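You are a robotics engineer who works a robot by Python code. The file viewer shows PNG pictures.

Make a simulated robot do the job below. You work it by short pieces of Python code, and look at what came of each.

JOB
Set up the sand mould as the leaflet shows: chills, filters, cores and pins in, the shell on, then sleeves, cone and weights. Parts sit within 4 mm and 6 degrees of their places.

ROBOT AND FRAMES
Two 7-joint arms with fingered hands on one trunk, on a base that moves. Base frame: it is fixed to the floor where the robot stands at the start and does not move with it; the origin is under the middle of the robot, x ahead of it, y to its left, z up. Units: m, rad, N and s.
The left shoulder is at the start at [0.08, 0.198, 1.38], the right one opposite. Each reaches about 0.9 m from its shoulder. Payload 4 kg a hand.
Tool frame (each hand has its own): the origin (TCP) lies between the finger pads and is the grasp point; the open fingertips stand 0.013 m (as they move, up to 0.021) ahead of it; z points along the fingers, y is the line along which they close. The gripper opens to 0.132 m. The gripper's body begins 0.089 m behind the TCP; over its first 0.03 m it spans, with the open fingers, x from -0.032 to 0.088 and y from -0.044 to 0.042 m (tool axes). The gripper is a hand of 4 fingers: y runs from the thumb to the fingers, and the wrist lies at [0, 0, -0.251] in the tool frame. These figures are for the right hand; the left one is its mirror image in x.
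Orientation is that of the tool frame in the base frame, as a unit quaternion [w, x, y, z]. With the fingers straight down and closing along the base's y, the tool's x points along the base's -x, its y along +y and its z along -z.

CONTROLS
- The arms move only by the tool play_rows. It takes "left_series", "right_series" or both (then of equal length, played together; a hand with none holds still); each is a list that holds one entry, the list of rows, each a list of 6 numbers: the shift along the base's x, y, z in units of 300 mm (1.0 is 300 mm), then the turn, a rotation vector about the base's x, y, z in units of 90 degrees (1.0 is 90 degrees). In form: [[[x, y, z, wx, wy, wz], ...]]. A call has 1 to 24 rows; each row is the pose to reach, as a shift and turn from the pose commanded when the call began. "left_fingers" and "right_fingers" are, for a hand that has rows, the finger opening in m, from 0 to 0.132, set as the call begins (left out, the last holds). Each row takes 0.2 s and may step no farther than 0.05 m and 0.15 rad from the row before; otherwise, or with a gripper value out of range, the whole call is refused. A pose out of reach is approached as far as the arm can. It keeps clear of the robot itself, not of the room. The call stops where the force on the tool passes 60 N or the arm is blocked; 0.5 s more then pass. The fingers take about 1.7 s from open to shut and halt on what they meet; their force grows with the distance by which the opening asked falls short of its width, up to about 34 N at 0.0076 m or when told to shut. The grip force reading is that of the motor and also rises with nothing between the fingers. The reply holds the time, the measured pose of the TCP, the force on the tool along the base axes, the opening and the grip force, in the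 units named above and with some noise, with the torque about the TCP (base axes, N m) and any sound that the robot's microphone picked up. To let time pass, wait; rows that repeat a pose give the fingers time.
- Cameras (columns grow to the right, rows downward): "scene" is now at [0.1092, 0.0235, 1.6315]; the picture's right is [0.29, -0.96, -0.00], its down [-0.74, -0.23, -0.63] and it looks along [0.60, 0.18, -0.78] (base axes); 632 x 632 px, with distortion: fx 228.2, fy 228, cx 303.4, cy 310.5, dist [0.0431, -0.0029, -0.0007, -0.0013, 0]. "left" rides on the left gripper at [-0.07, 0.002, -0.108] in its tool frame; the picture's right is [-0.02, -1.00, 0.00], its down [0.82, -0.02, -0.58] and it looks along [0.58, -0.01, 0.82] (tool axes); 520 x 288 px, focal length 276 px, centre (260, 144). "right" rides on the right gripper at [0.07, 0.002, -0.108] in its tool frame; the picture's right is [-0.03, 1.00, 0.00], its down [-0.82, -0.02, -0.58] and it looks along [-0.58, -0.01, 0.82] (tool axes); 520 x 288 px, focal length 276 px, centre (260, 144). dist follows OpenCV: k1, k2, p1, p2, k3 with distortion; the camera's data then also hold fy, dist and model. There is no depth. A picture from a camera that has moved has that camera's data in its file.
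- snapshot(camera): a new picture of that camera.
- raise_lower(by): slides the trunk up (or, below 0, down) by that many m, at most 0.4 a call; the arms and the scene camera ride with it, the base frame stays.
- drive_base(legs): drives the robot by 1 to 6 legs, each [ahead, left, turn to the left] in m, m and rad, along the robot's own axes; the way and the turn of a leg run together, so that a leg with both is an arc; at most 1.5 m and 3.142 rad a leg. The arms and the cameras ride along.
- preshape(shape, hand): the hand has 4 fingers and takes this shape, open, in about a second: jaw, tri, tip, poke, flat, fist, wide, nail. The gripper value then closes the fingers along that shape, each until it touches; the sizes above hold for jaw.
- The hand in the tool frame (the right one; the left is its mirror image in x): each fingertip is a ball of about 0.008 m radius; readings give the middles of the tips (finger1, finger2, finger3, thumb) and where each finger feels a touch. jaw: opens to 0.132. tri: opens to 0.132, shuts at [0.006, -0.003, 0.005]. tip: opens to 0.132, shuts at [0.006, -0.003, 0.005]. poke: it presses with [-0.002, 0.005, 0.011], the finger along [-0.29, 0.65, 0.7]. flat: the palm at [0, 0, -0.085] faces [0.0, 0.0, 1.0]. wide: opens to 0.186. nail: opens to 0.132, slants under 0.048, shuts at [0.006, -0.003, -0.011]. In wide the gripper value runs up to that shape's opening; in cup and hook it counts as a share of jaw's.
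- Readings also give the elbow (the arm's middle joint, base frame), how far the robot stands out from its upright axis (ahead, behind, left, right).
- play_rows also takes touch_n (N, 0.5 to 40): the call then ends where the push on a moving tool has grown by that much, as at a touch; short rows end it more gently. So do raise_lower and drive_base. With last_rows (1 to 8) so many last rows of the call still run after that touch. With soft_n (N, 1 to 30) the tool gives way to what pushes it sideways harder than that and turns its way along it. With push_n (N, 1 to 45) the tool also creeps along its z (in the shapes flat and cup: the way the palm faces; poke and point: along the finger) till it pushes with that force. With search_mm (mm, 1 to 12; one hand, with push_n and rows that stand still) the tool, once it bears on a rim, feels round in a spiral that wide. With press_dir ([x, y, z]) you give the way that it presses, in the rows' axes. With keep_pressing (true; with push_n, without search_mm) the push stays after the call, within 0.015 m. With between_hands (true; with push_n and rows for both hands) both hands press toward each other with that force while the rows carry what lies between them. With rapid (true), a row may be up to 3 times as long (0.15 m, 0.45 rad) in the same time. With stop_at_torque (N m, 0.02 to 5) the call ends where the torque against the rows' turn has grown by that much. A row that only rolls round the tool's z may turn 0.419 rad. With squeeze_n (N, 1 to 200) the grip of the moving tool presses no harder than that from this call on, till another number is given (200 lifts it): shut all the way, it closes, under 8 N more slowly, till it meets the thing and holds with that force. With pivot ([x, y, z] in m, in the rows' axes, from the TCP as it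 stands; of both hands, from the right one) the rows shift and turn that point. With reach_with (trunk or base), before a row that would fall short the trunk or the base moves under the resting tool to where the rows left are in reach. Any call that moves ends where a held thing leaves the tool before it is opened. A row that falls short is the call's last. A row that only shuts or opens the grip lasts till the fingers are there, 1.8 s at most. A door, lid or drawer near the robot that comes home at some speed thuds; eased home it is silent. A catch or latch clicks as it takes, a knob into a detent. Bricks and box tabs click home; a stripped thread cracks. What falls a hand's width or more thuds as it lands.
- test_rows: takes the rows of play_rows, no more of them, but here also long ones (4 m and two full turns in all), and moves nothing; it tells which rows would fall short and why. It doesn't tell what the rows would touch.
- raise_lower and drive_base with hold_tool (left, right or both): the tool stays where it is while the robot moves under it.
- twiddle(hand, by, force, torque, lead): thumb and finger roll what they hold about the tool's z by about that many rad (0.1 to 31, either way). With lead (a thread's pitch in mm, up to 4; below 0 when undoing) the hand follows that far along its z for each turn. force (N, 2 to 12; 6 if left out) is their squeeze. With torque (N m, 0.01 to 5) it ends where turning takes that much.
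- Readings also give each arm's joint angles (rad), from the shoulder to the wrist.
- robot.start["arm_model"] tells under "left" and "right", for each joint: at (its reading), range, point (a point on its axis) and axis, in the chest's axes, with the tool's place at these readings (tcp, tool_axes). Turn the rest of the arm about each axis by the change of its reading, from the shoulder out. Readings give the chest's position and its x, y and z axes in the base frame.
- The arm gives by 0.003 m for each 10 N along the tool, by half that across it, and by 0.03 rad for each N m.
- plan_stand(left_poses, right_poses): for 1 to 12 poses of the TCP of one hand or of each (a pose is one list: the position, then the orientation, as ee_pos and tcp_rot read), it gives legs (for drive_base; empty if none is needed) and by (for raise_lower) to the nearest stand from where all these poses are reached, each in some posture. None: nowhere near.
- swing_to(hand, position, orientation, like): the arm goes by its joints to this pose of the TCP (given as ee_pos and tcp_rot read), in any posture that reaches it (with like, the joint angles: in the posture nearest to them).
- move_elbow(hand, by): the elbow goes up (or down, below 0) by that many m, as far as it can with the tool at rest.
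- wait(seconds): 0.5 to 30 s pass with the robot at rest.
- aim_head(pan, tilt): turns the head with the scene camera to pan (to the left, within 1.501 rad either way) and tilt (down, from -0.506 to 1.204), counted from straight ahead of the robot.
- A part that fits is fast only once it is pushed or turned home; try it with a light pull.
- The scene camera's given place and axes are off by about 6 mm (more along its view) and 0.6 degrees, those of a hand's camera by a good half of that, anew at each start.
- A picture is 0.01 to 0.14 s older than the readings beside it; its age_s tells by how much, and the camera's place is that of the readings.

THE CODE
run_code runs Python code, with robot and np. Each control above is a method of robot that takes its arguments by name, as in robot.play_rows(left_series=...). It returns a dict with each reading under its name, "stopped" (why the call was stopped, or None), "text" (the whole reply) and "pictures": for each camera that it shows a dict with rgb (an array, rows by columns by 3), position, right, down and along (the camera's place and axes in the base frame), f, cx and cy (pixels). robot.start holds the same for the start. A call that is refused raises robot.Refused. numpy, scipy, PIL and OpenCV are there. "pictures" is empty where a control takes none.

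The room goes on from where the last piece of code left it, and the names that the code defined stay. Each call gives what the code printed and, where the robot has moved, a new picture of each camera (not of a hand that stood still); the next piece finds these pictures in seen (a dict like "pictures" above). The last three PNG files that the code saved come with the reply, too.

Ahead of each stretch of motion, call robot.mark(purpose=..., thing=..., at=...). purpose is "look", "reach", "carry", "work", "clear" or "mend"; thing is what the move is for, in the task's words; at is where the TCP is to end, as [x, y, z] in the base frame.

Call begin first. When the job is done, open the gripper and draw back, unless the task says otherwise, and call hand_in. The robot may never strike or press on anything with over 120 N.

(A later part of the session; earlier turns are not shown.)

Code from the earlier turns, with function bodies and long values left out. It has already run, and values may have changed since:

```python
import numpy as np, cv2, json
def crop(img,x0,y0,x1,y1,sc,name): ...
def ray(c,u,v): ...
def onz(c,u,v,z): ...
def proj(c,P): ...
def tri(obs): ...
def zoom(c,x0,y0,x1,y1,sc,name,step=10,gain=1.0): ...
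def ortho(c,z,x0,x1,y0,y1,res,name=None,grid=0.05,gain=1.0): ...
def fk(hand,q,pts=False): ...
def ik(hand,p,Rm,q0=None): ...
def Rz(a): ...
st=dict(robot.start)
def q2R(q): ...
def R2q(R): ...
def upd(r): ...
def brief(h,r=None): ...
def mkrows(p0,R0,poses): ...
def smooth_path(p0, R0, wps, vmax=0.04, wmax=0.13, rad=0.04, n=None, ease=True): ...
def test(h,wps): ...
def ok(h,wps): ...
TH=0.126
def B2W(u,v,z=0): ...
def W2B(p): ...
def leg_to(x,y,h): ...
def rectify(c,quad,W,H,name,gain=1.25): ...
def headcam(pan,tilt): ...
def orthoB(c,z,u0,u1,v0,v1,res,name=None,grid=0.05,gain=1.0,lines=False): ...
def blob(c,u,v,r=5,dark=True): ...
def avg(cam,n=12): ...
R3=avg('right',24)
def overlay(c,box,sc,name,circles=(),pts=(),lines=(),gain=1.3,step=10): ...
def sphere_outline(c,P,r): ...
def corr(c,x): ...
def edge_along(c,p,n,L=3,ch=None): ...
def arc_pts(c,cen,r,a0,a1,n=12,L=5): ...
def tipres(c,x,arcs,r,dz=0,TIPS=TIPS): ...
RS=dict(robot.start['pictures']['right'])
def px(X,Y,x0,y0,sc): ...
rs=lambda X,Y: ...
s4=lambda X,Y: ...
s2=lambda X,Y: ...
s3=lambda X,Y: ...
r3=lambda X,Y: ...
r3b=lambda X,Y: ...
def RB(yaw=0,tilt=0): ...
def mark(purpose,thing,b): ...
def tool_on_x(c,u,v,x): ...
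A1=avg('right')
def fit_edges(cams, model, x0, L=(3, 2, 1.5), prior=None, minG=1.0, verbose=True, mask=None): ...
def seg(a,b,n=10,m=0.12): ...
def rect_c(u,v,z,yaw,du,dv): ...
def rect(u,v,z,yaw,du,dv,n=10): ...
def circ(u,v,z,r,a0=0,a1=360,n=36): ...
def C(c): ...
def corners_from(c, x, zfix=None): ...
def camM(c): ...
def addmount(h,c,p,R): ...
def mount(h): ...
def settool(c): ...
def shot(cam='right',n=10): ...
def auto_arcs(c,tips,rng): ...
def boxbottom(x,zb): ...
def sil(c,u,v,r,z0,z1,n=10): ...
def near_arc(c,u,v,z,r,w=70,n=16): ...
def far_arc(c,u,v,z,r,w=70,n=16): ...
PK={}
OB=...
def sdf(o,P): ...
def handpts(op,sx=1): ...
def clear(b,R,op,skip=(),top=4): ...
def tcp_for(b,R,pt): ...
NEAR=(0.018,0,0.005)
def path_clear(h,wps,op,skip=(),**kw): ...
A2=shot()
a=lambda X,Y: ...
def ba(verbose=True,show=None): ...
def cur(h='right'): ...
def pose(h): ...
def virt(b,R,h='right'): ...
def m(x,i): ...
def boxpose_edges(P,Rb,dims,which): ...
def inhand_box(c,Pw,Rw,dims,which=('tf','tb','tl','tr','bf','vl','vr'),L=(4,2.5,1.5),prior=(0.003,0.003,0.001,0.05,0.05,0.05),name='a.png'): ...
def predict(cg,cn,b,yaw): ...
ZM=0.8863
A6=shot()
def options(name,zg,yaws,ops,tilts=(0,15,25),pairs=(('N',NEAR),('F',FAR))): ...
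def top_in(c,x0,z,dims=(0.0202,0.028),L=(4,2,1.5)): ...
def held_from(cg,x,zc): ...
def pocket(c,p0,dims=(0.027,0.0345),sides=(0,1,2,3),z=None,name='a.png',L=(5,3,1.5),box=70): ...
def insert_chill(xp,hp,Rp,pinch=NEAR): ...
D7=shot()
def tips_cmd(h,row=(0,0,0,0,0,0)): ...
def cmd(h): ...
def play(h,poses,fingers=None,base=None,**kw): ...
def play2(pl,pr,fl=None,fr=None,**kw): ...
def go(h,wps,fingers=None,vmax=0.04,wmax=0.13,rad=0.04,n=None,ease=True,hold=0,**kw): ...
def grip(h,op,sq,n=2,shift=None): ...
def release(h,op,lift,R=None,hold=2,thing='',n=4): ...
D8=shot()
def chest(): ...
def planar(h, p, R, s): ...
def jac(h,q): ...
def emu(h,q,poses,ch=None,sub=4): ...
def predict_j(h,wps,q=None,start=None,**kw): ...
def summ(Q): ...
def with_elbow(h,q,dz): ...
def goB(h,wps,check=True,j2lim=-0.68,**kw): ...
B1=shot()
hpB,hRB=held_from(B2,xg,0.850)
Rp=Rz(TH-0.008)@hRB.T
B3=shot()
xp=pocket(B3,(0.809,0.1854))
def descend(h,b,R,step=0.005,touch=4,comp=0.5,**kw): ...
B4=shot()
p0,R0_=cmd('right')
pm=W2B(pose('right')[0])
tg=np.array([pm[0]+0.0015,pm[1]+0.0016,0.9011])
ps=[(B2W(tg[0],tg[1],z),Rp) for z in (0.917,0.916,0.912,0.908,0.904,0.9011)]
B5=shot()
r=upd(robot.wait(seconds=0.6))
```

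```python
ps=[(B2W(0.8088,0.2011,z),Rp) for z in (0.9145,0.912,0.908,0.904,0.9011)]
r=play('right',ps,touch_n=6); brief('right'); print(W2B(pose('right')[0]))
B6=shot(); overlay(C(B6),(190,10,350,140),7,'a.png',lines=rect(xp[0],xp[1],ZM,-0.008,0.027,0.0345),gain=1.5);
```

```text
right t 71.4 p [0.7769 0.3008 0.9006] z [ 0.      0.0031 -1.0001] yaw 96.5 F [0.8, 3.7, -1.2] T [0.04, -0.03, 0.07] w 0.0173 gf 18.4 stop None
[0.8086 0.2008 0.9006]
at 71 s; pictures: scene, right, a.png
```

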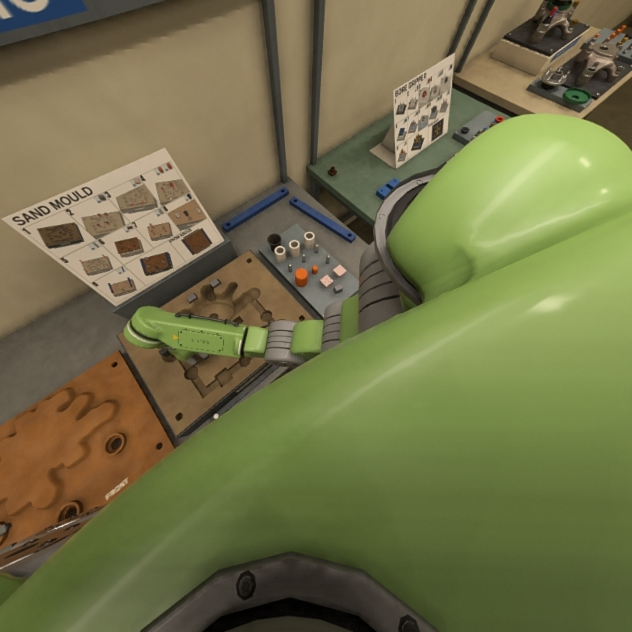

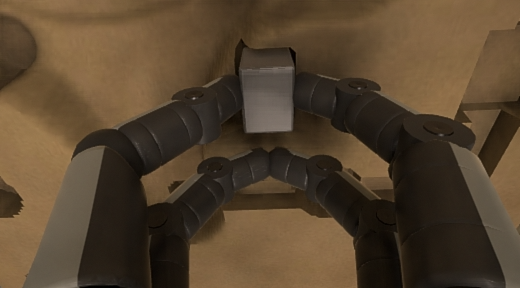

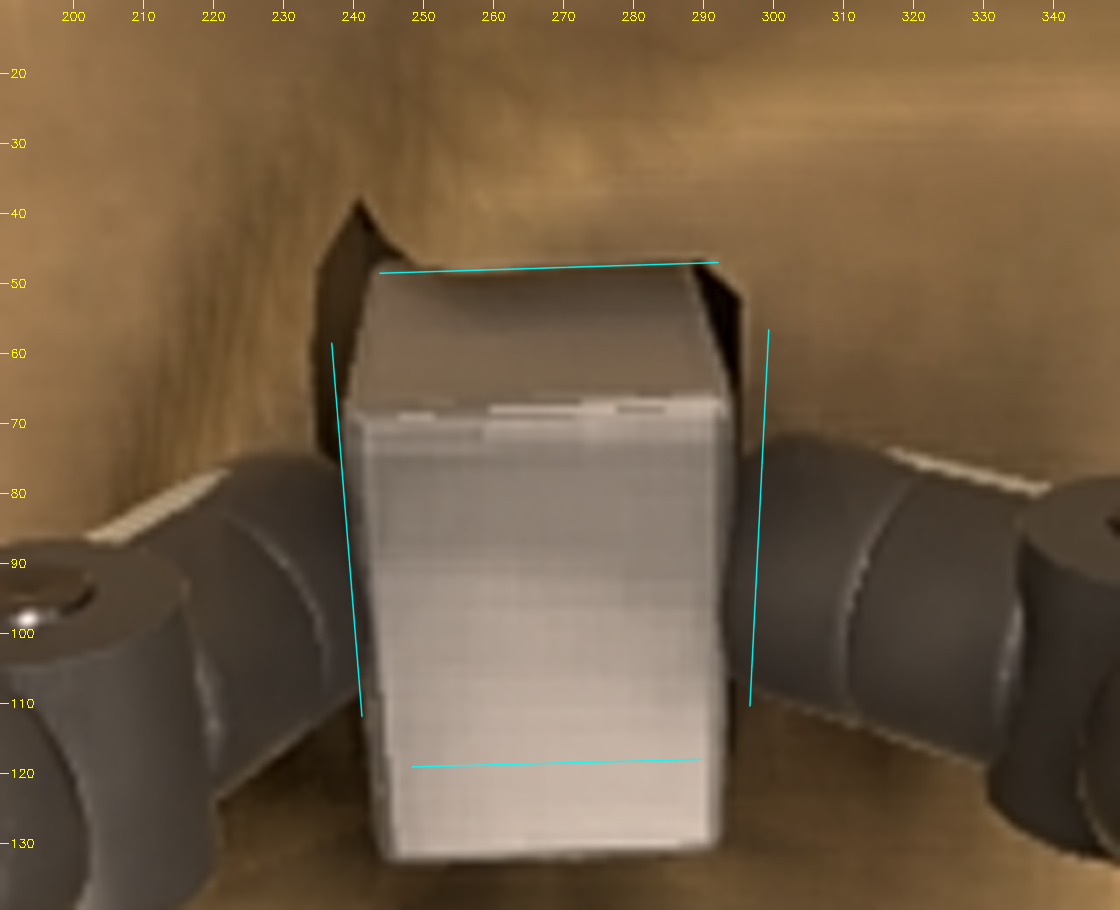

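```python
r=release('right',0.036,(0,-0.012,0.06),thing='third chill',hold=3,n=5)
B7=shot()
def seated(c,p0,yaw=0,dims=(0.0202,0.028),z0=0.896,name='a.png',pk=(0.027,0.0345)):
    d=C(c); x=fit_edges([d],lambda x,i:rect(x[0],x[1],z0,x[2],*dims),[p0[0],p0[1],yaw],L=(4,2,1.5))
    print('  top at',x[:2],'yaw %.1f'%np.degrees(x[2])); uv=proj(d,B2W(p0[0],p0[1],ZM))[0]
    overlay(d,(uv[0]-75,uv[1]-55,uv[0]+75,uv[1]+60),6,name,lines=rect(x[0],x[1],z0,x[2],*dims)+rect(p0[0],p0[1],ZM,-0.008,*pk),gain=1.5); return x
xs=seated(B7,(0.8085,0.185))
d=C(B7); Cc=[C(D8),C(A6),C(D7)]
x=fit_edges(Cc[:2],lambda x,i:rect(x[0],x[1],x[3],x[2],0.0202,0.028),[1.0016,0.1227,0,0.896],L=(4,2,1.5)); print('first chill top',x)
del OB['B']
options('C',0.8595,(-16.2,73.8),(0.040,0.031),tilts=(0,))
```

```text
right t 74.2 p [0.7786 0.2874 0.9593] z [ 0.0016  0.0047 -1.    ] yaw 96.4 F [-1.2, -0.7, -0.6] T [-0.03, -0.01, 0.0] w 0.0374 gf 0.2 stop None
  n 40 med|res| 0.27 out 5
  top at [0.8078 0.1846] yaw 0.5
  n 80 med|res| 0.40 out 10
first chill top [1.0016 0.1235 0.0285 0.8973]
-16.2 N 0 [('f1', -7.7), ('f2', 0.2)] [('f1', -7.7), ('f2', 7.7)] True
-16.2 F 0 [('f1', 17.0), ('f2', 36.0)] [('f1', 21.6), ('f2', 37.4)] True
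73.8 N 0 [('f1', -6.6), ('f2', 23.8)] [('f1', 2.9), ('f2', 28.2)] True
73.8 F 0 [('f1', 0.9), ('f2', 8.5)] [('f1', 9.6), ('f2', 16.1)] True
at 74 s; pictures: scene, right, a.png
```

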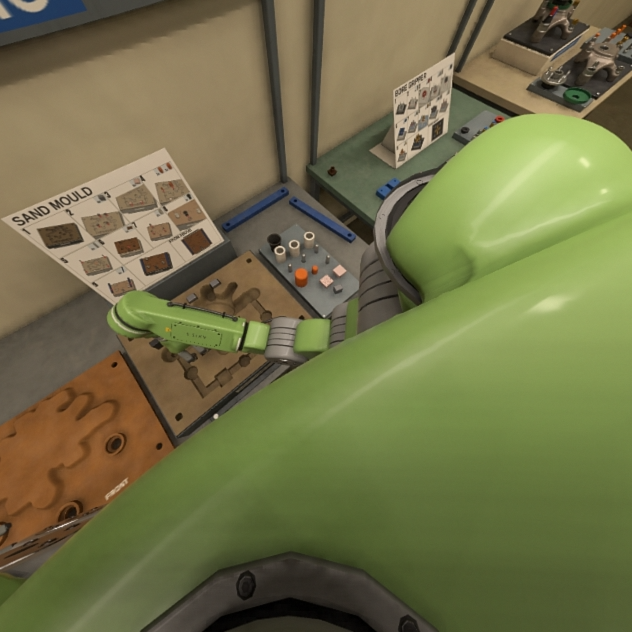

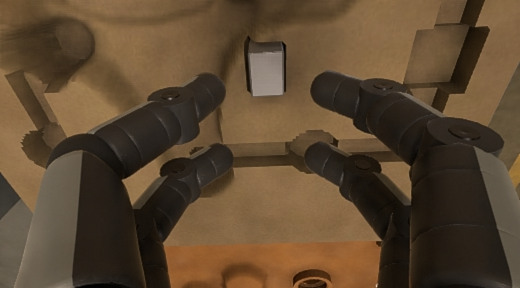

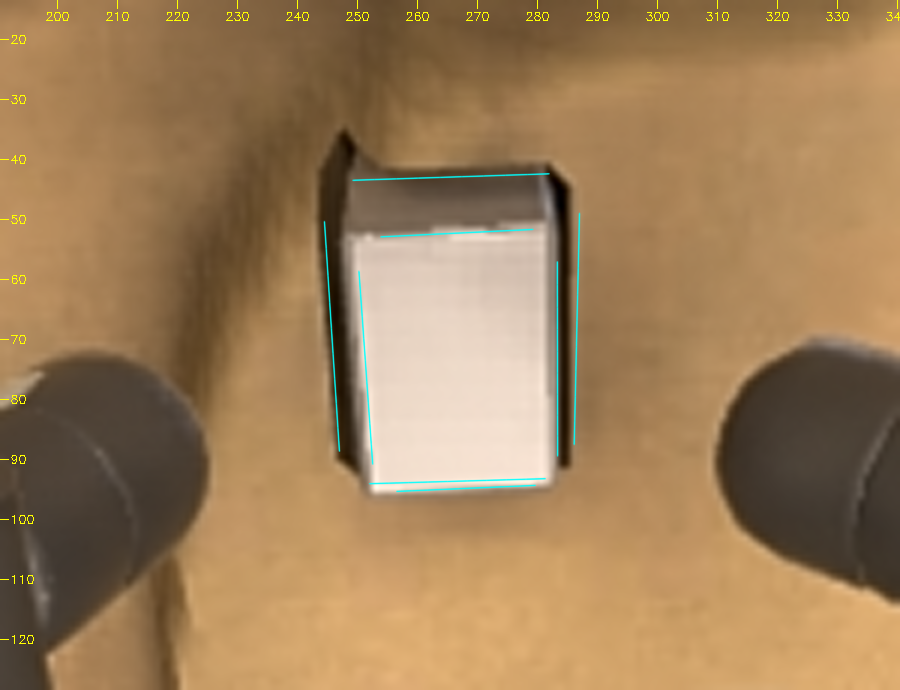

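```python
for t in (20,25,30):
    Rg=RB(-16.2,t); gC=tcp_for((0.6985,-0.3285,0.8595),Rg,NEAR)
    w=[((0.79,0.0,0.975),RB(50,8)),((0.76,-0.24,0.97),RB(0,t-5)),(gC+[0.0,0,0.05],Rg),(gC,Rg)]
    print(t,clear(gC,Rg,0.042,('C','tray'),2),clear(gC,Rg,0.0,('C','tray'),2),summ(predict_j('right',w,rad=0.08)))
print(path_clear('right',w[:3],0.042,rad=0.08))
```

```text
20 [('f1', 4.6), ('f2', 8.8)] [('f1', 4.6), ('f2', 18.0)] j2min -0.47 j3 0.22..0.64 j4min 1.28 |j5|max 2.80 |j6|max 2.54 j7 -0.19..0.45 end [ 0.88 -0.39  0.22  1.9   2.8   1.73  0.45]
25 [('f1', 7.5), ('f2', 11.9)] [('f1', 7.6), ('f2', 20.5)] j2min -0.49 j3 -0.15..0.64 j4min 1.28 |j5|max 2.86 |j6|max 2.54 j7 -0.19..0.44 end [ 0.9  -0.25 -0.15  2.18  2.86  1.71  0.44]
30 [('f1', 10.3), ('f2', 14.9)] [('f1', 10.5), ('f2', 22.9)] j2min -0.52 j3 -0.14..0.64 j4min 1.28 |j5|max 2.86 |j6|max 2.54 j7 -0.19..0.46 end [ 0.88 -0.31 -0.14  2.34  2.86  1.76  0.46]
[('C', 37.2), ('f1', 48.9), ('bc', 54.0), ('mould', 58.2)]
at 74 s; pictures: none, as the robot has not moved
```

```python
Rg=RB(-16.2,20); gC=tcp_for((0.6985,-0.3285,0.8595),Rg,NEAR)
mark('reach','fourth chill',gC)
hv=W2B(B2W(*gC)-Rg[:,2]*0.045)
r=goB('right',[((0.79,0.0,0.975),RB(50,8)),((0.75,-0.24,0.97),RB(0,15)),(hv,Rg)],fingers=0.042,vmax=0.04,rad=0.08)
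C1=shot()
xg=top_in(C1,[0.6985,-0.3285,np.radians(-16.2)],0.8655)
overlay(C(C1),(120,0,440,160),4,'a.png',lines=rect(xg[0],xg[1],0.8655,xg[2],0.02,0.028),gain=1.3);
```

```text
pred j2min -0.50 j3 0.30..0.64 j4min 1.30 |j5|max 2.73 |j6|max 2.54 j7 -0.19..0.35 end [ 0.91 -0.45  0.3   2.01  2.73  1.91  0.35]
right t 77.9 p [ 0.7328 -0.2386  0.9133] z [ 0.3376 -0.0529 -0.9398] yaw -8.8 F [-1.0, 0.7, -0.9] T [0.0, -0.01, 0.0] w 0.0426 gf 0.0 stop None
  bench [ 0.697  -0.3288  0.9133] aim [ 0.6983 -0.3284  0.9126] q [0.916, -0.461, 0.297, 2.019, 2.731, 1.909, 0.347]
  n 40 med|res| 0.25 out 11
  top [ 0.6986 -0.328 ] yaw -16.1
at 78 s; pictures: scene, right, a.png
```

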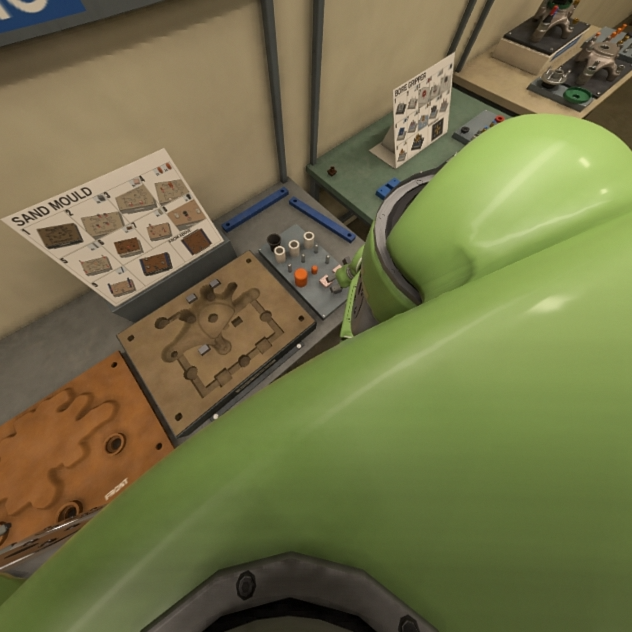

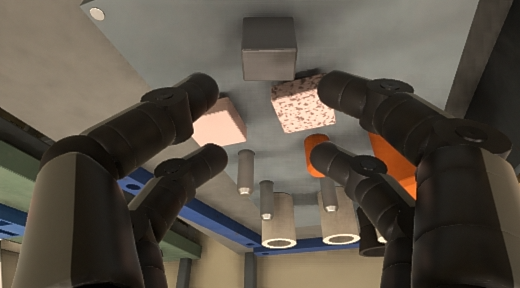

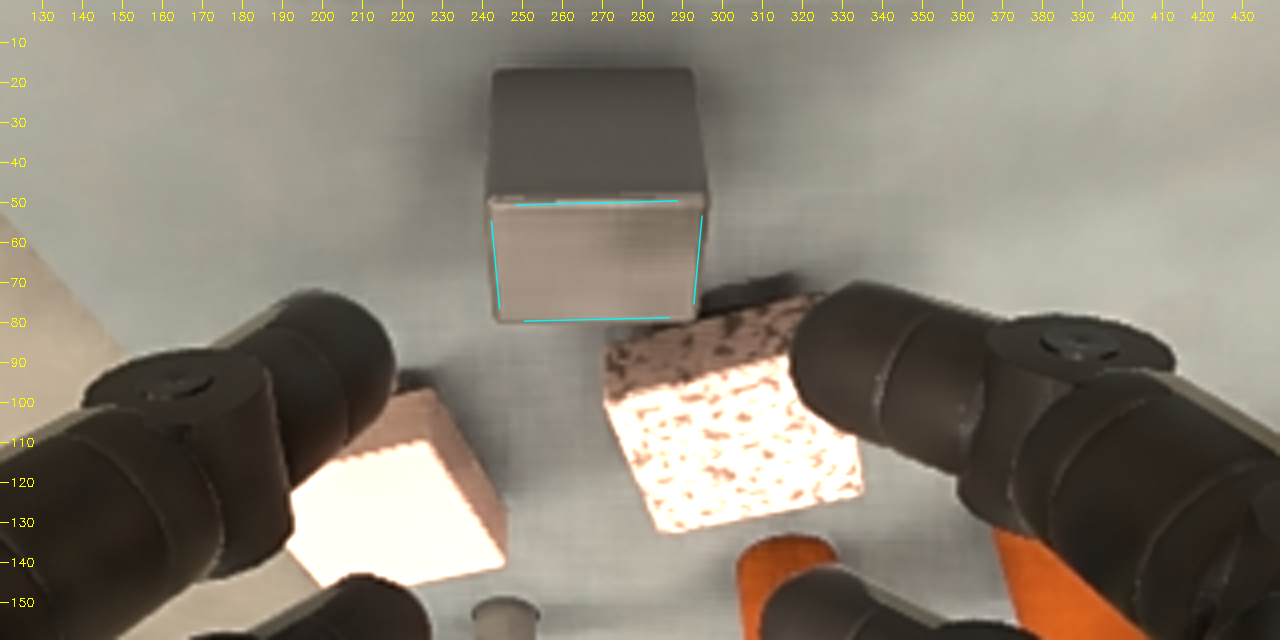

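```python
gC=tcp_for((0.6986,-0.3281,0.860),Rg,NEAR)
r=goB('right',[(gC,Rg)],vmax=0.015)
r=grip('right',0.018,18)
C2=shot()
xg=top_in(C2,[0.6986,-0.328,np.radians(-16.1)],0.8655)
xg[2]=0.5*(xg[2]+np.radians(-16.1))
hpC,hRC=held_from(C2,xg,0.850); print(hpC)
assert st['right_finger_force']>10
Rp=Rz(TH-0.008)@hRC.T
hov=tcp_for((0.823-0.012,0.048-0.045,ZM+0.016+0.022),Rp,hpC)
mark('carry','fourth chill to the front right pocket',(0.838,0.048,0.907))
r=goB('right',[(gC+[0,0,0.06],Rg),((0.76,-0.24,0.985),RB(-8,20)),((0.81,-0.08,0.975),Rp),(hov,Rp)],vmax=0.04,rad=0.04)
C3=shot()
xp=pocket(C3,(0.823,0.048))
```

```text
pred j2min -0.45 j3 0.22..0.28 j4min 1.90 |j5|max 2.80 |j6|max 1.88 j7 0.37..0.45 end [ 0.87 -0.39  0.22  1.9   2.8   1.73  0.45]
right t 79.4 p [ 0.7487 -0.2403  0.8706] z [ 0.3339 -0.06   -0.9408] yaw -9.2 F [0.7, 0.7, -0.4] T [0.02, -0.01, 0.03] w 0.0426 gf 0.0 stop None
  bench [ 0.7126 -0.3325  0.8706] aim [ 0.7132 -0.3323  0.8709] q [0.869, -0.396, 0.223, 1.906, 2.8, 1.731, 0.459]
right t 80.7 p [ 0.7485 -0.2404  0.8705] z [ 0.3344 -0.0603 -0.9405] yaw -9.2 F [-0.8, -0.3, 0.7] T [-0.02, -0.03, 0.02] w 0.022 gf 18.0 stop None
  tips [[0.0186, 0.0205, 0.005], [-0.0182, 0.0057, -0.0005], [-0.0188, -0.0046, -0.0006], [0.0197, -0.0198, 0.0049]] touch [[0.0181, 0.015, 0.0053], None, None, [0.0188, -0.015, 0.0055]]
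  n 40 med|res| 0.42 out 9
  top [ 0.6981 -0.3282] yaw -15.7
[0.021  0.0002 0.0143]
  pred j2min -0.49 j3 0.26..0.42 j4min 1.93 |j5|max 2.76 |j6|max 2.16 j7 0.40..1.29 end [-0.43 -0.25  0.31  1.93  2.3   2.05  1.29]
right t 83.9 p [0.8192 0.1064 0.9435] z [ 0.3367  0.0308 -0.9411] yaw 5.9 F [0.0, 0.0, -1.1] T [-0.01, -0.02, -0.03] w 0.022 gf 17.8 stop None
  bench [0.8261 0.0026 0.9435] aim [0.8259 0.0026 0.9448] q [-0.426, -0.265, 0.319, 1.925, 2.307, 2.042, 1.295]
  n 40 med|res| 0.20 out 0
  pocket [0.8226 0.0491] was [0.823 0.048]
at 84 s; pictures: scene, right, a.png
```

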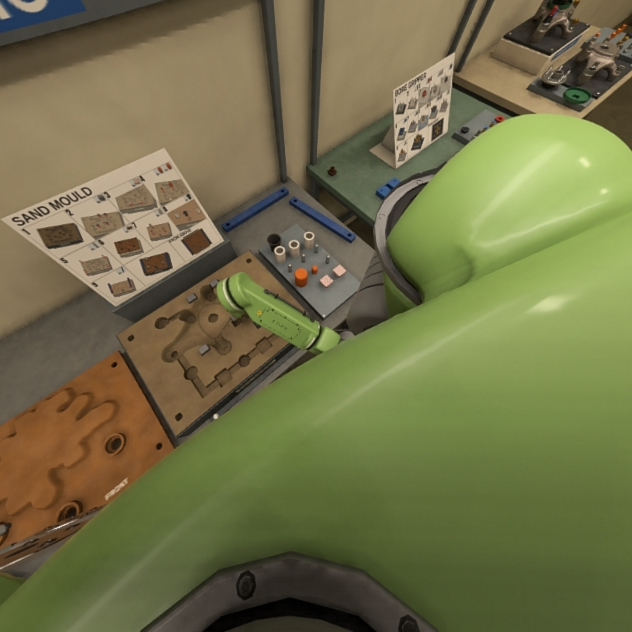

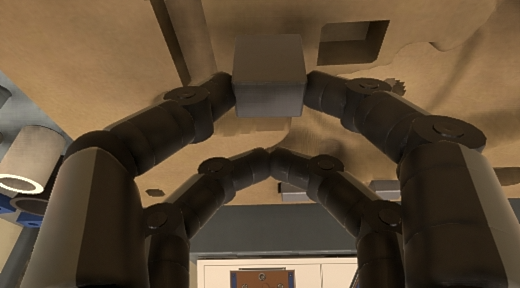

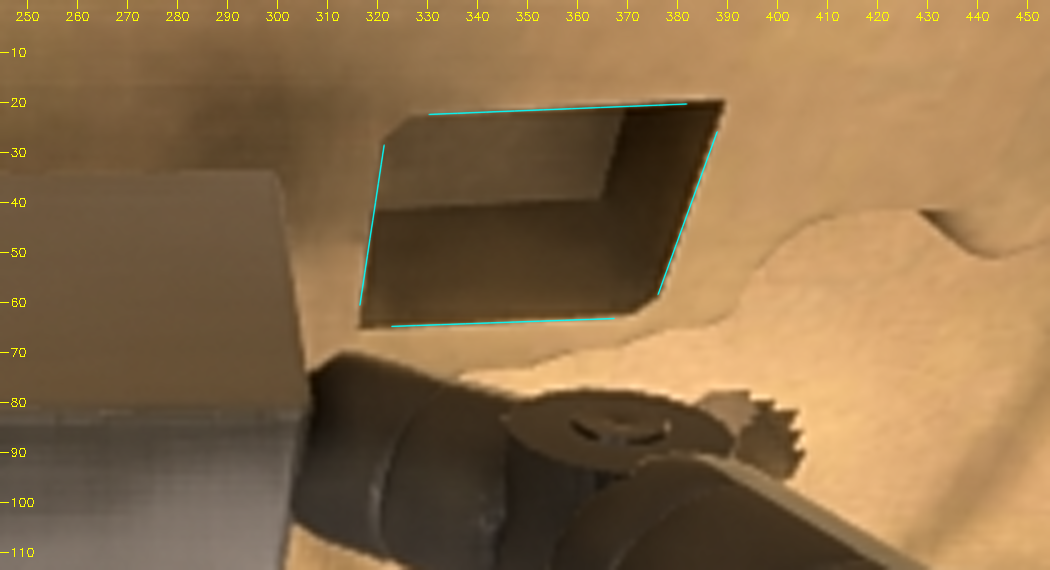

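```python
hpC=hpC+[0.0005,0,0]
fin=tcp_for((xp[0],xp[1],0.88),Rp,hpC); fin[2]+=ZM+0.0098-(B2W(*fin)+Rp@np.array(NEAR))[2]
r=goB('right',[(fin+[0,0,0.031],Rp),(fin+[0,0,0.021],Rp)],vmax=0.02,rad=0.01)
C4=shot()
d=C(C4); Pw=C4['tp']+C4['tR']@hpC; print('chill',W2B(Pw))
overlay(d,(190,0,350,130),7,'a.png',lines=rect(xp[0],xp[1],ZM,-0.008,0.027,0.0345)+boxpose_edges(Pw,C4['tR']@hRC,(0.022,0.03,0.031),('bf','vl','vr','tf','tb')),gain=1.6);
```

```text
pred j2min -0.24 j3 0.28..0.32 j4min 1.80 |j5|max 2.30 |j6|max 2.05 j7 1.31..1.43 end [-0.54 -0.15  0.28  1.8   2.3   1.99  1.43]
right t 85.2 p [0.8247 0.1546 0.9275] z [ 0.3382  0.0325 -0.9405] yaw 6.0 F [0.3, -0.3, -1.4] T [-0.01, 0.03, 0.01] w 0.022 gf 17.8 stop None
  bench [0.8375 0.0497 0.9275] aim [0.838  0.0487 0.9279] q [-0.543, -0.159, 0.278, 1.806, 2.299, 1.991, 1.438]
chill [0.8222 0.0503 0.9068]
at 85 s; pictures: scene, right, a.png
```

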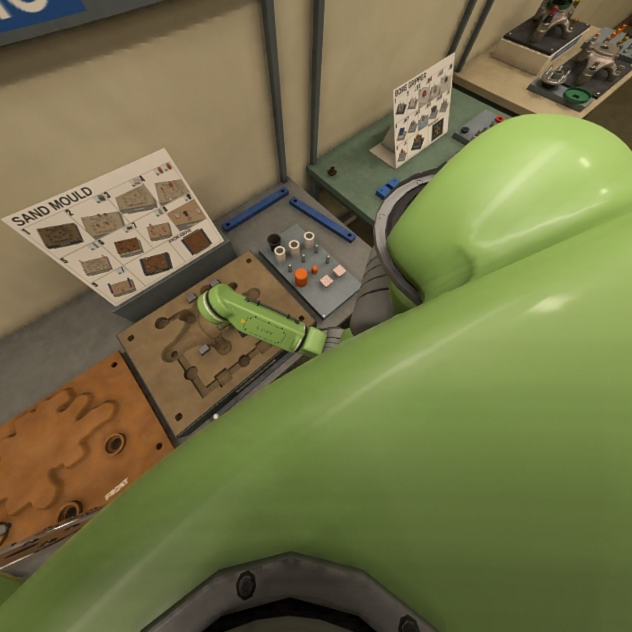

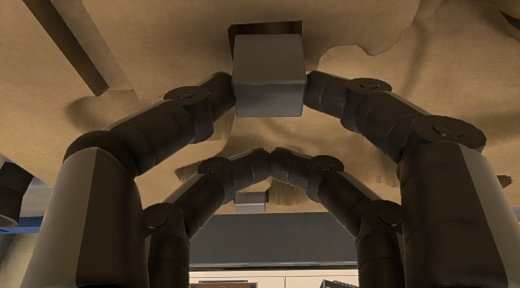

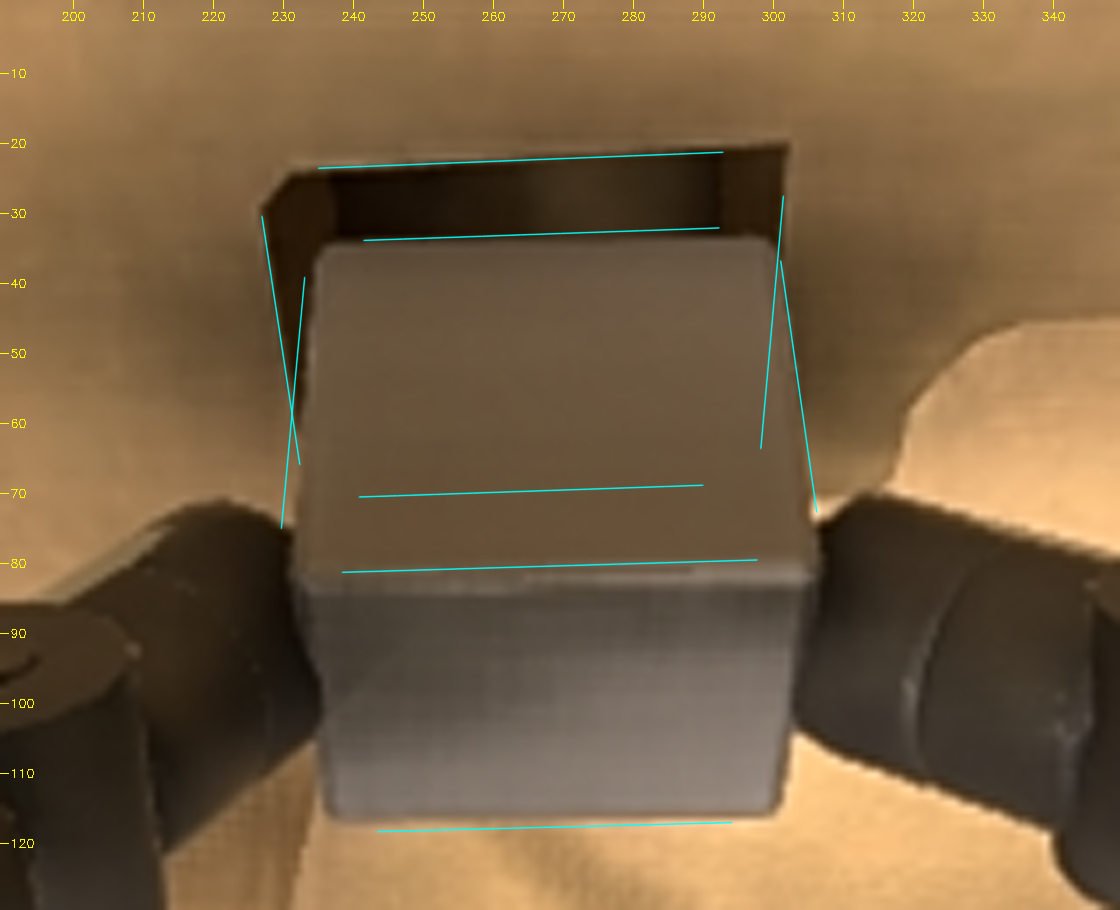

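```python
r=descend('right',fin+[0,-0.0003,0],Rp,touch=7)
if not r['stopped']:
    r=release('right',0.05,(-0.025,-0.01,0.06),thing='fourth chill',hold=3,n=5)
    C5=shot(); xs=seated(C5,xp,z0=0.8965)
```

```text
track err mm [-0.6  1.1 -0.5]
right t 86.7 p [0.8238 0.1528 0.9067] z [ 0.3364  0.0315 -0.9411] yaw 6.1 F [-0.9, 0.8, -0.8] T [0.01, -0.01, 0.01] w 0.022 gf 18.1 stop None
  at [0.8365 0.048  0.9067] aim [0.838  0.0484 0.9069]
right t 89.7 p [0.8013 0.1396 0.9653] z [ 0.3381  0.033  -0.9405] yaw 6.0 F [0.5, 1.4, 0.7] T [0.01, -0.02, 0.02] w 0.0504 gf 0.1 stop None
  n 40 med|res| 0.53 out 8
  top at [0.8215 0.0482] yaw 0.8
at 90 s; pictures: scene, right, a.png
```

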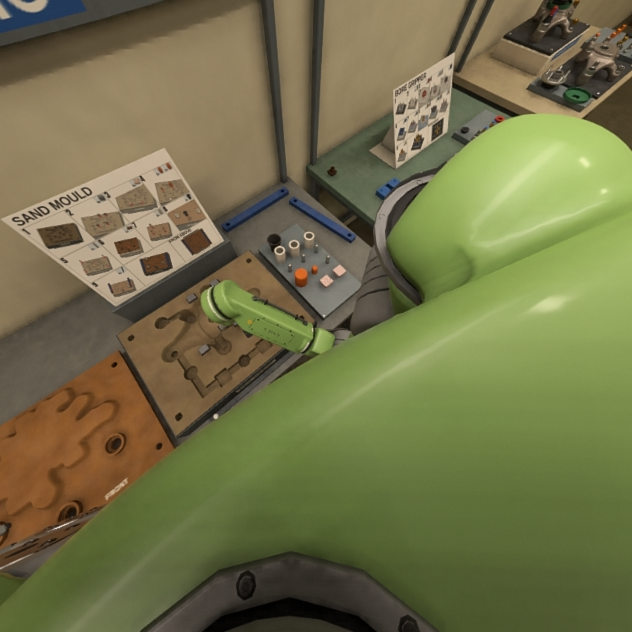

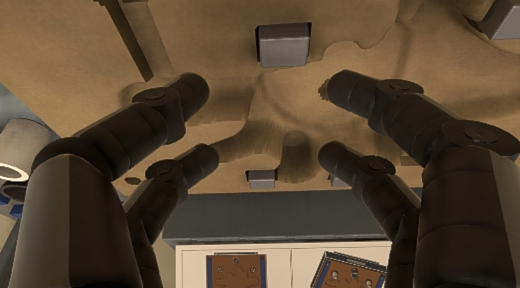

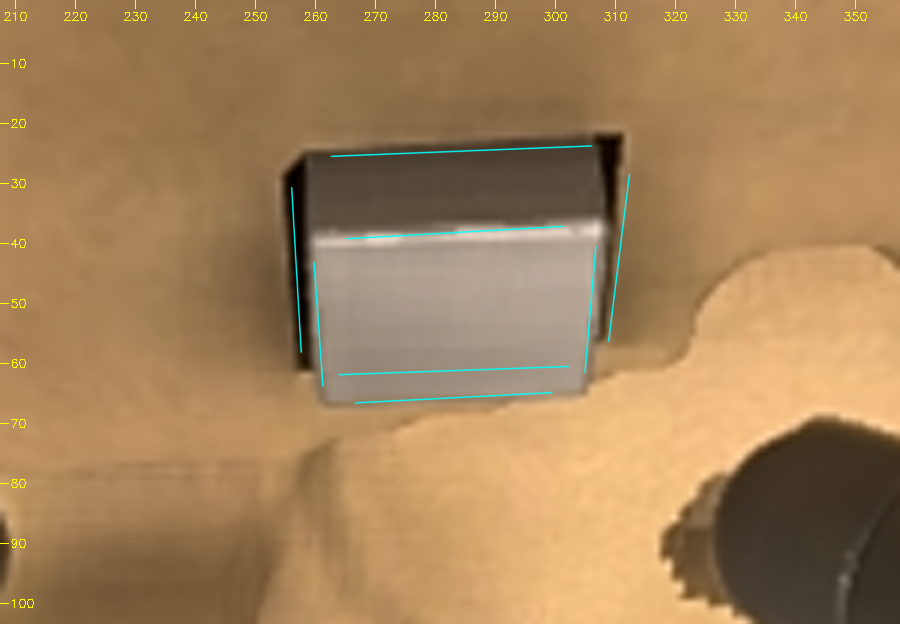

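```python
del OB['C']
cams=[C(C1),C(A1),C(R3),C(A2),C(B1),C(RS)]
def mf(x,i):
    r=rect(*x[:6]); b=rect(x[0],x[1],x[6],*x[3:6])
    return [r,r[1:],r,[r[1],r[2]],[r[1]],r][i]+[[b[0]],[],[],[b[0]],[],[]][i]
xf1=fit_edges(cams,mf,[0.7532,-0.3172,0.857,0.01,0.0395,0.0395,0.843],L=(3,2,1.5)); print('f1',xf1)
cams=[C(C1),C(A1),C(R3),C(RS)]
xf2=fit_edges(cams,lambda x,i:[rect(*x)[k] for k in [(1,2),(1,2),(0,1,2,3),(0,1,2,3)][i]],[0.7537,-0.3886,0.857,0.01,0.0395,0.0395],L=(3,2,1.5)); print('f2',xf2)
overlay(C(C1),(180,55,360,160),7,'a.png',lines=mf(xf1,0)+rect(*xf2),gain=0.9)
def at_u(c,u,v,uu):
    d=C(c); o=W2B(d['position']); rb=W2B(ray(d,u,v)); return o+rb*(uu-o[0])/rb[0]
zoom(B7,380,0,520,140,8,'b.png',gain=1.5)
a=lambda X,Y:px(X,Y,287,0,5)
print('front wall foot',at_u(B3,*a(603,372),0.6926-0.0222),at_u(B3,*a(682,55),0.6926-0.0222))
print('runner lips',W2B(onz(C(B3),*a(588,440),ZM)),W2B(onz(C(B3),*a(463,45),ZM)))
print('runner foot',at_u(B3,*a(530,403),W2B(onz(C(B3),*a(588,440),ZM))[0]))
```

```text
n 189 med|res| 0.27 out 15
f1 [ 0.7534 -0.317   0.8567  0.0117  0.0395  0.0391  0.8432]
  n 116 med|res| 0.18 out 4
f2 [ 0.7543 -0.3884  0.8566  0.0189  0.0395  0.039 ]
front wall foot [0.6704 0.2068 0.8671] [0.6704 0.1675 0.8653]
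runner lips [0.6802 0.2079 0.8863] [0.7052 0.1615 0.8863]
runner foot [0.6802 0.2101 0.8688]
at 90 s; pictures: a.png, b.png
```

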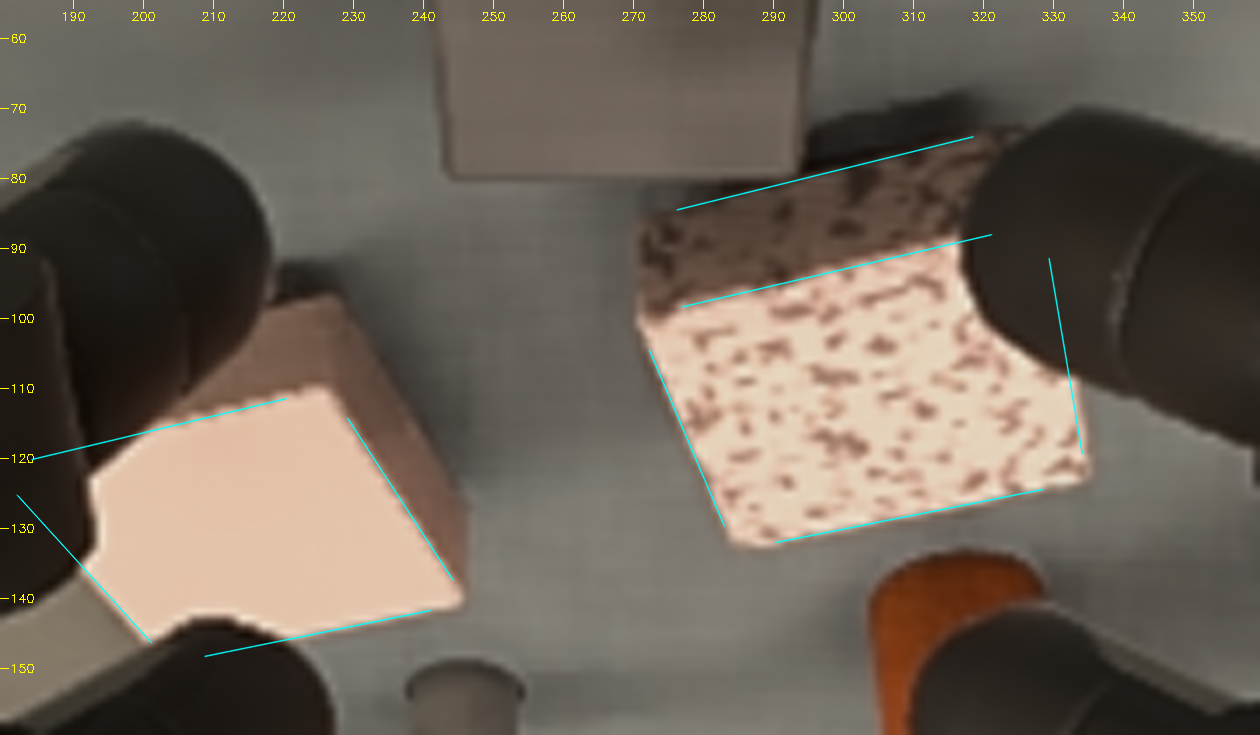

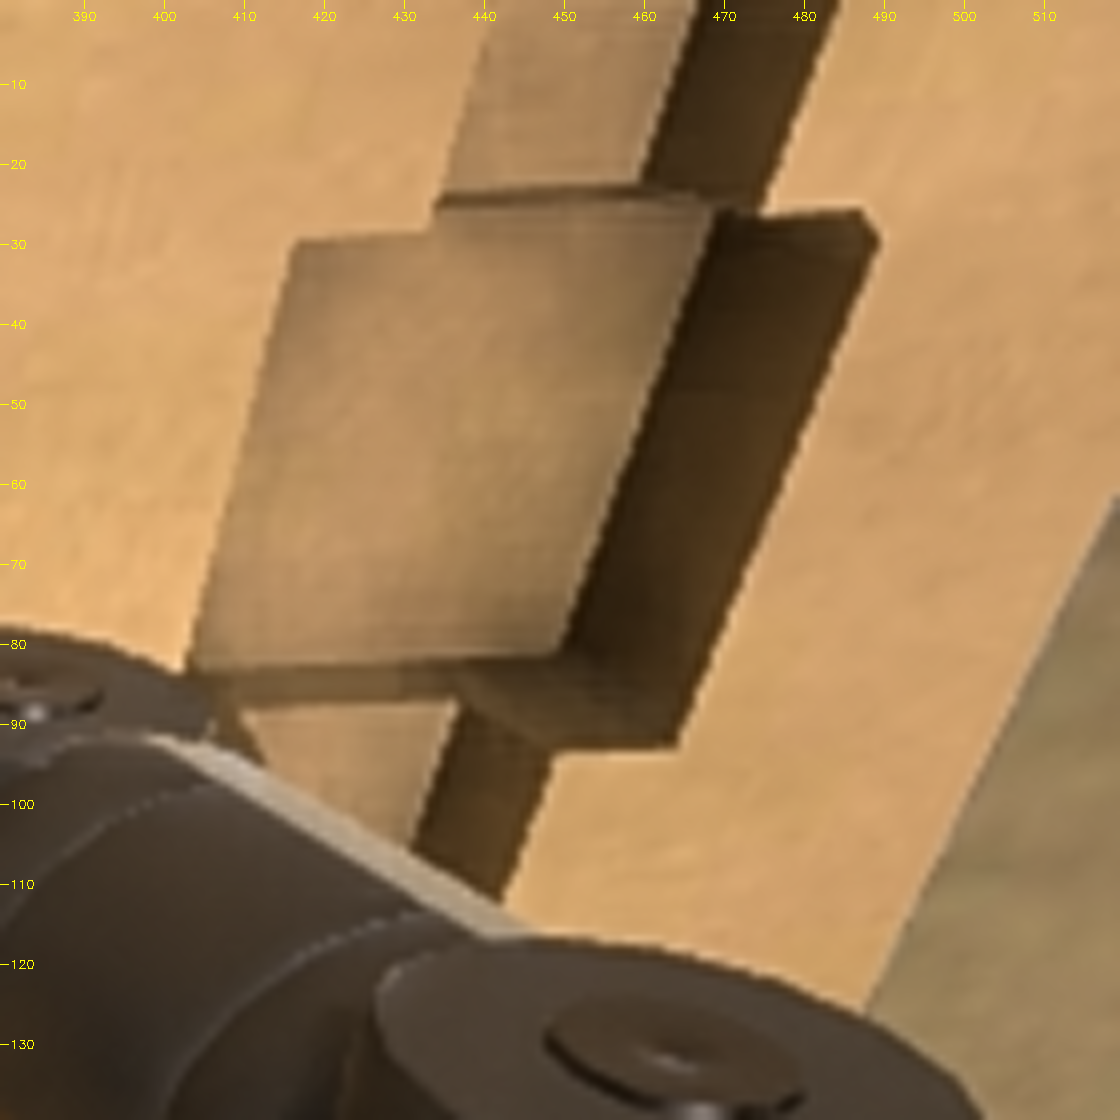

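```python
OB['f1']=('box',0.7534,-0.317,0.7,0.04,0.04,0.857); OB['f2']=('box',0.7543,-0.3884,1.0,0.04,0.04,0.857)
for t in (20,24,28):
    Rg=RB(0.7,t); g1=tcp_for((0.7534,-0.317,0.852),Rg,NEAR); Rp=RB(-0.45,t)
    fL=tcp_for((0.6926,0.1855,0.88),Rp,NEAR); fR=tcp_for((0.6945,0.027,0.88),Rp,NEAR); g2=tcp_for((0.7543,-0.3884,0.852),Rg,NEAR)
    print(t,clear(g1,Rg,0.052,('f1',),3),clear(g1,Rg,0.0,('f1',),3))
    w=[((0.77,-0.2,0.975),Rg),(g1+[-0.015,0,0.05],Rg),(g1,Rg)]
    Q=predict_j('right',w); print('  ',summ(Q))
    w2=[(g1+[0,0,0.1],Rg),((0.72,0.0,0.96),Rp),(fL+[0,0,0.04],Rp),(fL,Rp)]
    Q2=predict_j('right',w2,Q[-1],(B2W(*g1),Rg)); print('  L',summ(Q2))
    w3=[(g1+[0,0,0.1],Rg),((0.72,-0.1,0.96),Rp),(fR+[0,0,0.04],Rp),(fR,Rp)]
    Q3=predict_j('right',w3,Q[-1],(B2W(*g1),Rg)); print('  R',summ(Q3))
    for ww in (w2,w3): print('  ',ok('right',[(B2W(*a),b) for a,b in w+ww])[1][:260].split('\n')[0])
```

```text
20 [('f2', 1.6), ('tray', 6.5), ('bc', 12.2)] [('tray', 6.5), ('f2', 16.1), ('sc', 16.9)]
   j2min -0.51 j3 0.24..0.41 j4min 1.75 |j5|max 2.84 |j6|max 2.16 j7 0.19..1.31 end [ 0.75 -0.27  0.24  1.75  2.84  1.76  0.26]
  L j2min -0.63 j3 0.20..0.43 j4min 1.72 |j5|max 2.81 |j6|max 2.20 j7 0.15..1.96 end [-1.11 -0.1   0.2   1.72  2.16  2.02  1.96]
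  R j2min -0.67 j3 0.18..0.43 j4min 1.77 |j5|max 2.82 |j6|max 2.16 j7 0.15..1.74 end [-0.75 -0.49  0.18  2.08  2.33  1.83  1.74]
   every row is in reach
   right hand would fall short: row 5, 6, 7 (row 5: the arm would meet the robot's body; short by 0.066 m and 0.0 rad; another posture of the arm reaches the last pose; with reach_with the robot looks for a place from which the rows are in reach)
24 [('f2', 1.4), ('tray', 6.5), ('bc', 14.1)] [('tray', 6.5), ('f2', 15.7), ('sc', 17.8)]
   j2min -0.53 j3 -0.10..0.37 j4min 1.90 |j5|max 2.86 |j6|max 2.16 j7 0.18..1.31 end [ 0.78 -0.12 -0.1   2.01  2.86  1.8   0.24]
  L j2min -0.47 j3 -0.12..-0.00 j4min 1.90 |j5|max 2.86 |j6|max 2.19 j7 0.14..2.01 end [-1.15  0.03 -0.12  1.9   2.1   2.    2.01]
  R j2min -0.48 j3 -0.22..-0.10 j4min 2.02 |j5|max 2.86 |j6|max 2.14 j7 0.14..1.83 end [-0.81 -0.32 -0.22  2.3   2.29  1.77  1.83]
   right hand would fall short: row 3, 5, 6, 7 (row 3: joint 5 at its end (1 is at the shoulder); short by 0.028 m and 0.0 rad; another posture of the arm reaches the last pose; with reach_with the robot looks for a place from which the rows are in reach)
   right hand would fall short: row 3, 5, 6, 7 (row 3: joint 5 at its end (1 is at the shoulder); short by 0.028 m and 0.0 rad; another posture of the arm reaches the last pose; with reach_with the robot looks for a place from which the rows are in reach)
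28 [('f2', 1.2), ('tray', 6.5), ('bc', 16.1)] [('tray', 6.5), ('f2', 15.3), ('sc', 18.9)]
   j2min -0.56 j3 -0.17..0.37 j4min 1.94 |j5|max 2.86 |j6|max 2.16 j7 0.14..1.31 end [ 0.81 -0.2  -0.17  2.28  2.86  1.91  0.19]
  L j2min -0.48 j3 -0.21..-0.14 j4min 1.95 |j5|max 2.86 |j6|max 2.13 j7 0.15..2.08 end [-1.2   0.06 -0.21  1.95  2.05  1.96  2.08]
  R j2min -0.55 j3 -0.20..-0.14 j4min 2.22 |j5|max 2.86 |j6|max 2.04 j7 0.15..1.94 end [-0.88 -0.36 -0.2   2.29  2.25  1.7   1.94]
   right hand would fall short: row 2, 3, 4, 5, 6, 7 (row 2: joint 5 at its end (1 is at the shoulder); short by 0.048 m and 0.0 rad; another posture of the arm reaches the last pose; with reach_with the robot looks for a place from which the rows are in reach)
   right hand would fall short: row 2, 3, 4, 5, 6, 7 (row 2: joint 5 at its end (1 is at the shoulder); short by 0.048 m and 0.0 rad; another posture of the arm reaches the last pose; with reach_with the robot looks for a place from which the rows are in reach)
at 90 s; pictures: scene
```

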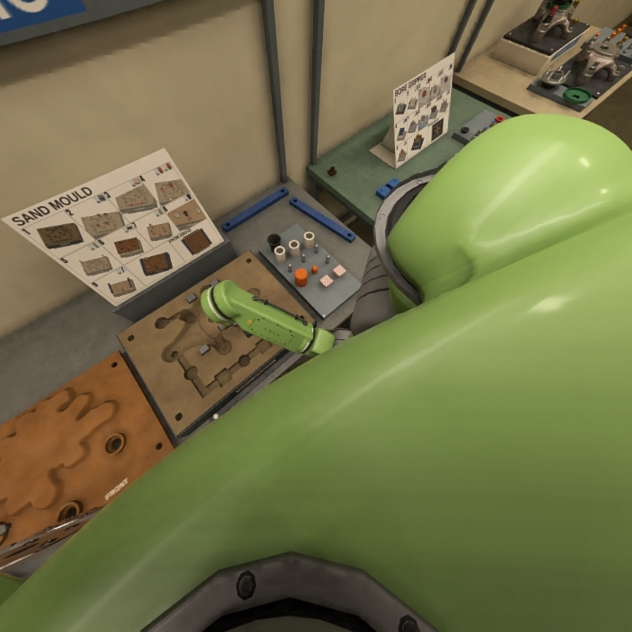

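```python
for t in (15,20,25):
    Rg=RB(90.7,t); g1=tcp_for((0.7524,-0.317,0.852),Rg,NEAR); Rp=RB(179.55,t)
    fL=tcp_for((0.6926,0.1855,0.88),Rp,NEAR); fR=tcp_for((0.6945,0.027,0.88),Rp,NEAR); g2=tcp_for((0.7533,-0.3884,0.852),Rg,NEAR)
    print(t,clear(g1,Rg,0.05,('f1','tray'),3),clear(g2,Rg,0.05,('f2','f1','tray'),3))
    w=[((0.77,-0.2,0.975),RB(60,t)),(g1+[0,-0.015,0.05],Rg),(g1,Rg)]
    Q=predict_j('right',w); print('  ',summ(Q))
    w2=[(g1+[0,0,0.1],Rg),((0.72,0.0,0.96),RB(160,t)),(fL+[0,0,0.04],Rp),(fL,Rp)]
    Q2=predict_j('right',w2,Q[-1],(B2W(*g1),Rg)); print('  L',summ(Q2))
    w3=[(g1+[0,0,0.1],Rg),((0.72,-0.1,0.96),RB(150,t)),(fR+[0,0,0.04],Rp),(fR,Rp)]
    Q3=predict_j('right',w3,Q[-1],(B2W(*g1),Rg)); print('  R',summ(Q3))
    for ww in (w2,w3):
        ps=smooth_path(*pose('right'),[(B2W(*a),b) for a,b in w],n=8)+smooth_path(B2W(*g1),Rg,[(B2W(*a),b) for a,b in ww],n=16)
        print('  ',ok('right',ps)[1][:260].split('\n')[0])
```

```text
15 [('sc', 3.1), ('bc', 11.6), ('f2', 42.9)] [('p1', 3.6), ('sc', 27.3), ('p2', 66.9)]
   j2min -0.47 j3 0.37..0.82 j4min 1.21 |j5|max 2.51 |j6|max 2.60 j7 -1.66..1.27 end [ 0.72 -0.19  0.62  1.21  2.51  2.29 -1.53]
  L j2min -0.69 j3 0.66..1.20 j4min 1.15 |j5|max 2.47 |j6|max 2.74 j7 -2.04..-1.57 end [-0.84 -0.12  0.66  1.15  2.45  2.38 -1.58]
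  R j2min -0.76 j3 0.66..1.28 j4min 1.18 |j5|max 2.48 |j6|max 2.74 j7 -2.21..-1.56 end [-0.48 -0.58  0.94  1.31  2.32  2.45 -2.  ]
   right hand would fall short: row 23, 24 (row 23: joint 6, 7 at its end (1 is at the shoulder); short by 0.006 m and 1.431 rad; another posture of the arm reaches the last pose; with reach_with the robot looks for a place from which the rows are in reach)
   right hand would fall short: row 18, 19, 20, 21, 22, 23, 24 (row 18: the arm would meet the robot's body; short by 0.024 m and 0.122 rad; another posture of the arm reaches the last pose; with reach_with the robot looks for a place from which the rows are in r
20 [('sc', 3.3), ('bc', 13.9), ('p1', 40.4)] [('p1', 4.5), ('sc', 29.8), ('p2', 67.3)]
   j2min -0.46 j3 0.37..0.80 j4min 1.14 |j5|max 2.60 |j6|max 2.64 j7 -1.74..1.28 end [ 0.76 -0.13  0.6   1.15  2.52  2.36 -1.61]
  L j2min -0.67 j3 0.64..1.27 j4min 1.08 |j5|max 2.48 |j6|max 2.82 j7 -2.13..-1.65 end [-0.8  -0.05  0.64  1.09  2.46  2.45 -1.65]
  R j2min -0.73 j3 0.64..1.37 j4min 1.06 |j5|max 2.48 |j6|max 2.82 j7 -2.30..-1.65 end [-0.45 -0.53  1.    1.18  2.29  2.55 -2.1 ]
   right hand would fall short: row 23, 24 (row 23: joint 6, 7 at its end (1 is at the shoulder); short by 0.006 m and 1.414 rad; another posture of the arm reaches the last pose; with reach_with the robot looks for a place from which the rows are in reach)
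   right hand would fall short: row 18, 19, 20, 21, 22, 23, 24 (row 18: the arm would meet the robot's body; short by 0.026 m and 0.14 rad; another posture of the arm reaches the last pose; with reach_with the robot looks for a place from which the rows are in re
25 [('sc', 3.7), ('bc', 16.3), ('p1', 36.3)] [('p1', 5.7), ('sc', 32.0), ('p2', 67.7)]
   j2min -0.47 j3 0.37..0.79 j4min 1.06 |j5|max 2.70 |j6|max 2.71 j7 -1.83..1.28 end [ 0.8  -0.06  0.57  1.08  2.52  2.43 -1.69]
  L j2min -0.65 j3 0.62..1.37 j4min 0.93 |j5|max 2.48 |j6|max 2.86 j7 -2.19..-1.72 end [-0.77  0.    0.64  0.98  2.48  2.5  -1.72]
  R j2min -0.70 j3 0.61..1.46 j4min 0.87 |j5|max 2.48 |j6|max 2.86 j7 -2.35..-1.73 end [-0.43 -0.5   1.07  1.01  2.27  2.61 -2.17]
   right hand would fall short: row 23, 24 (row 23: joint 6, 7 at its end (1 is at the shoulder); short by 0.006 m and 1.396 rad; another posture of the arm reaches the last pose; with reach_with the robot looks for a place from which the rows are in reach)
   right hand would fall short: row 18, 19, 20, 21, 22, 23, 24 (row 18: the arm would meet the robot's body; short by 0.009 m and 0.052 rad; another posture of the arm reaches the last pose; with reach_with the robot looks for a place from which the rows are in r
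at 90 s; pictures: scene
```

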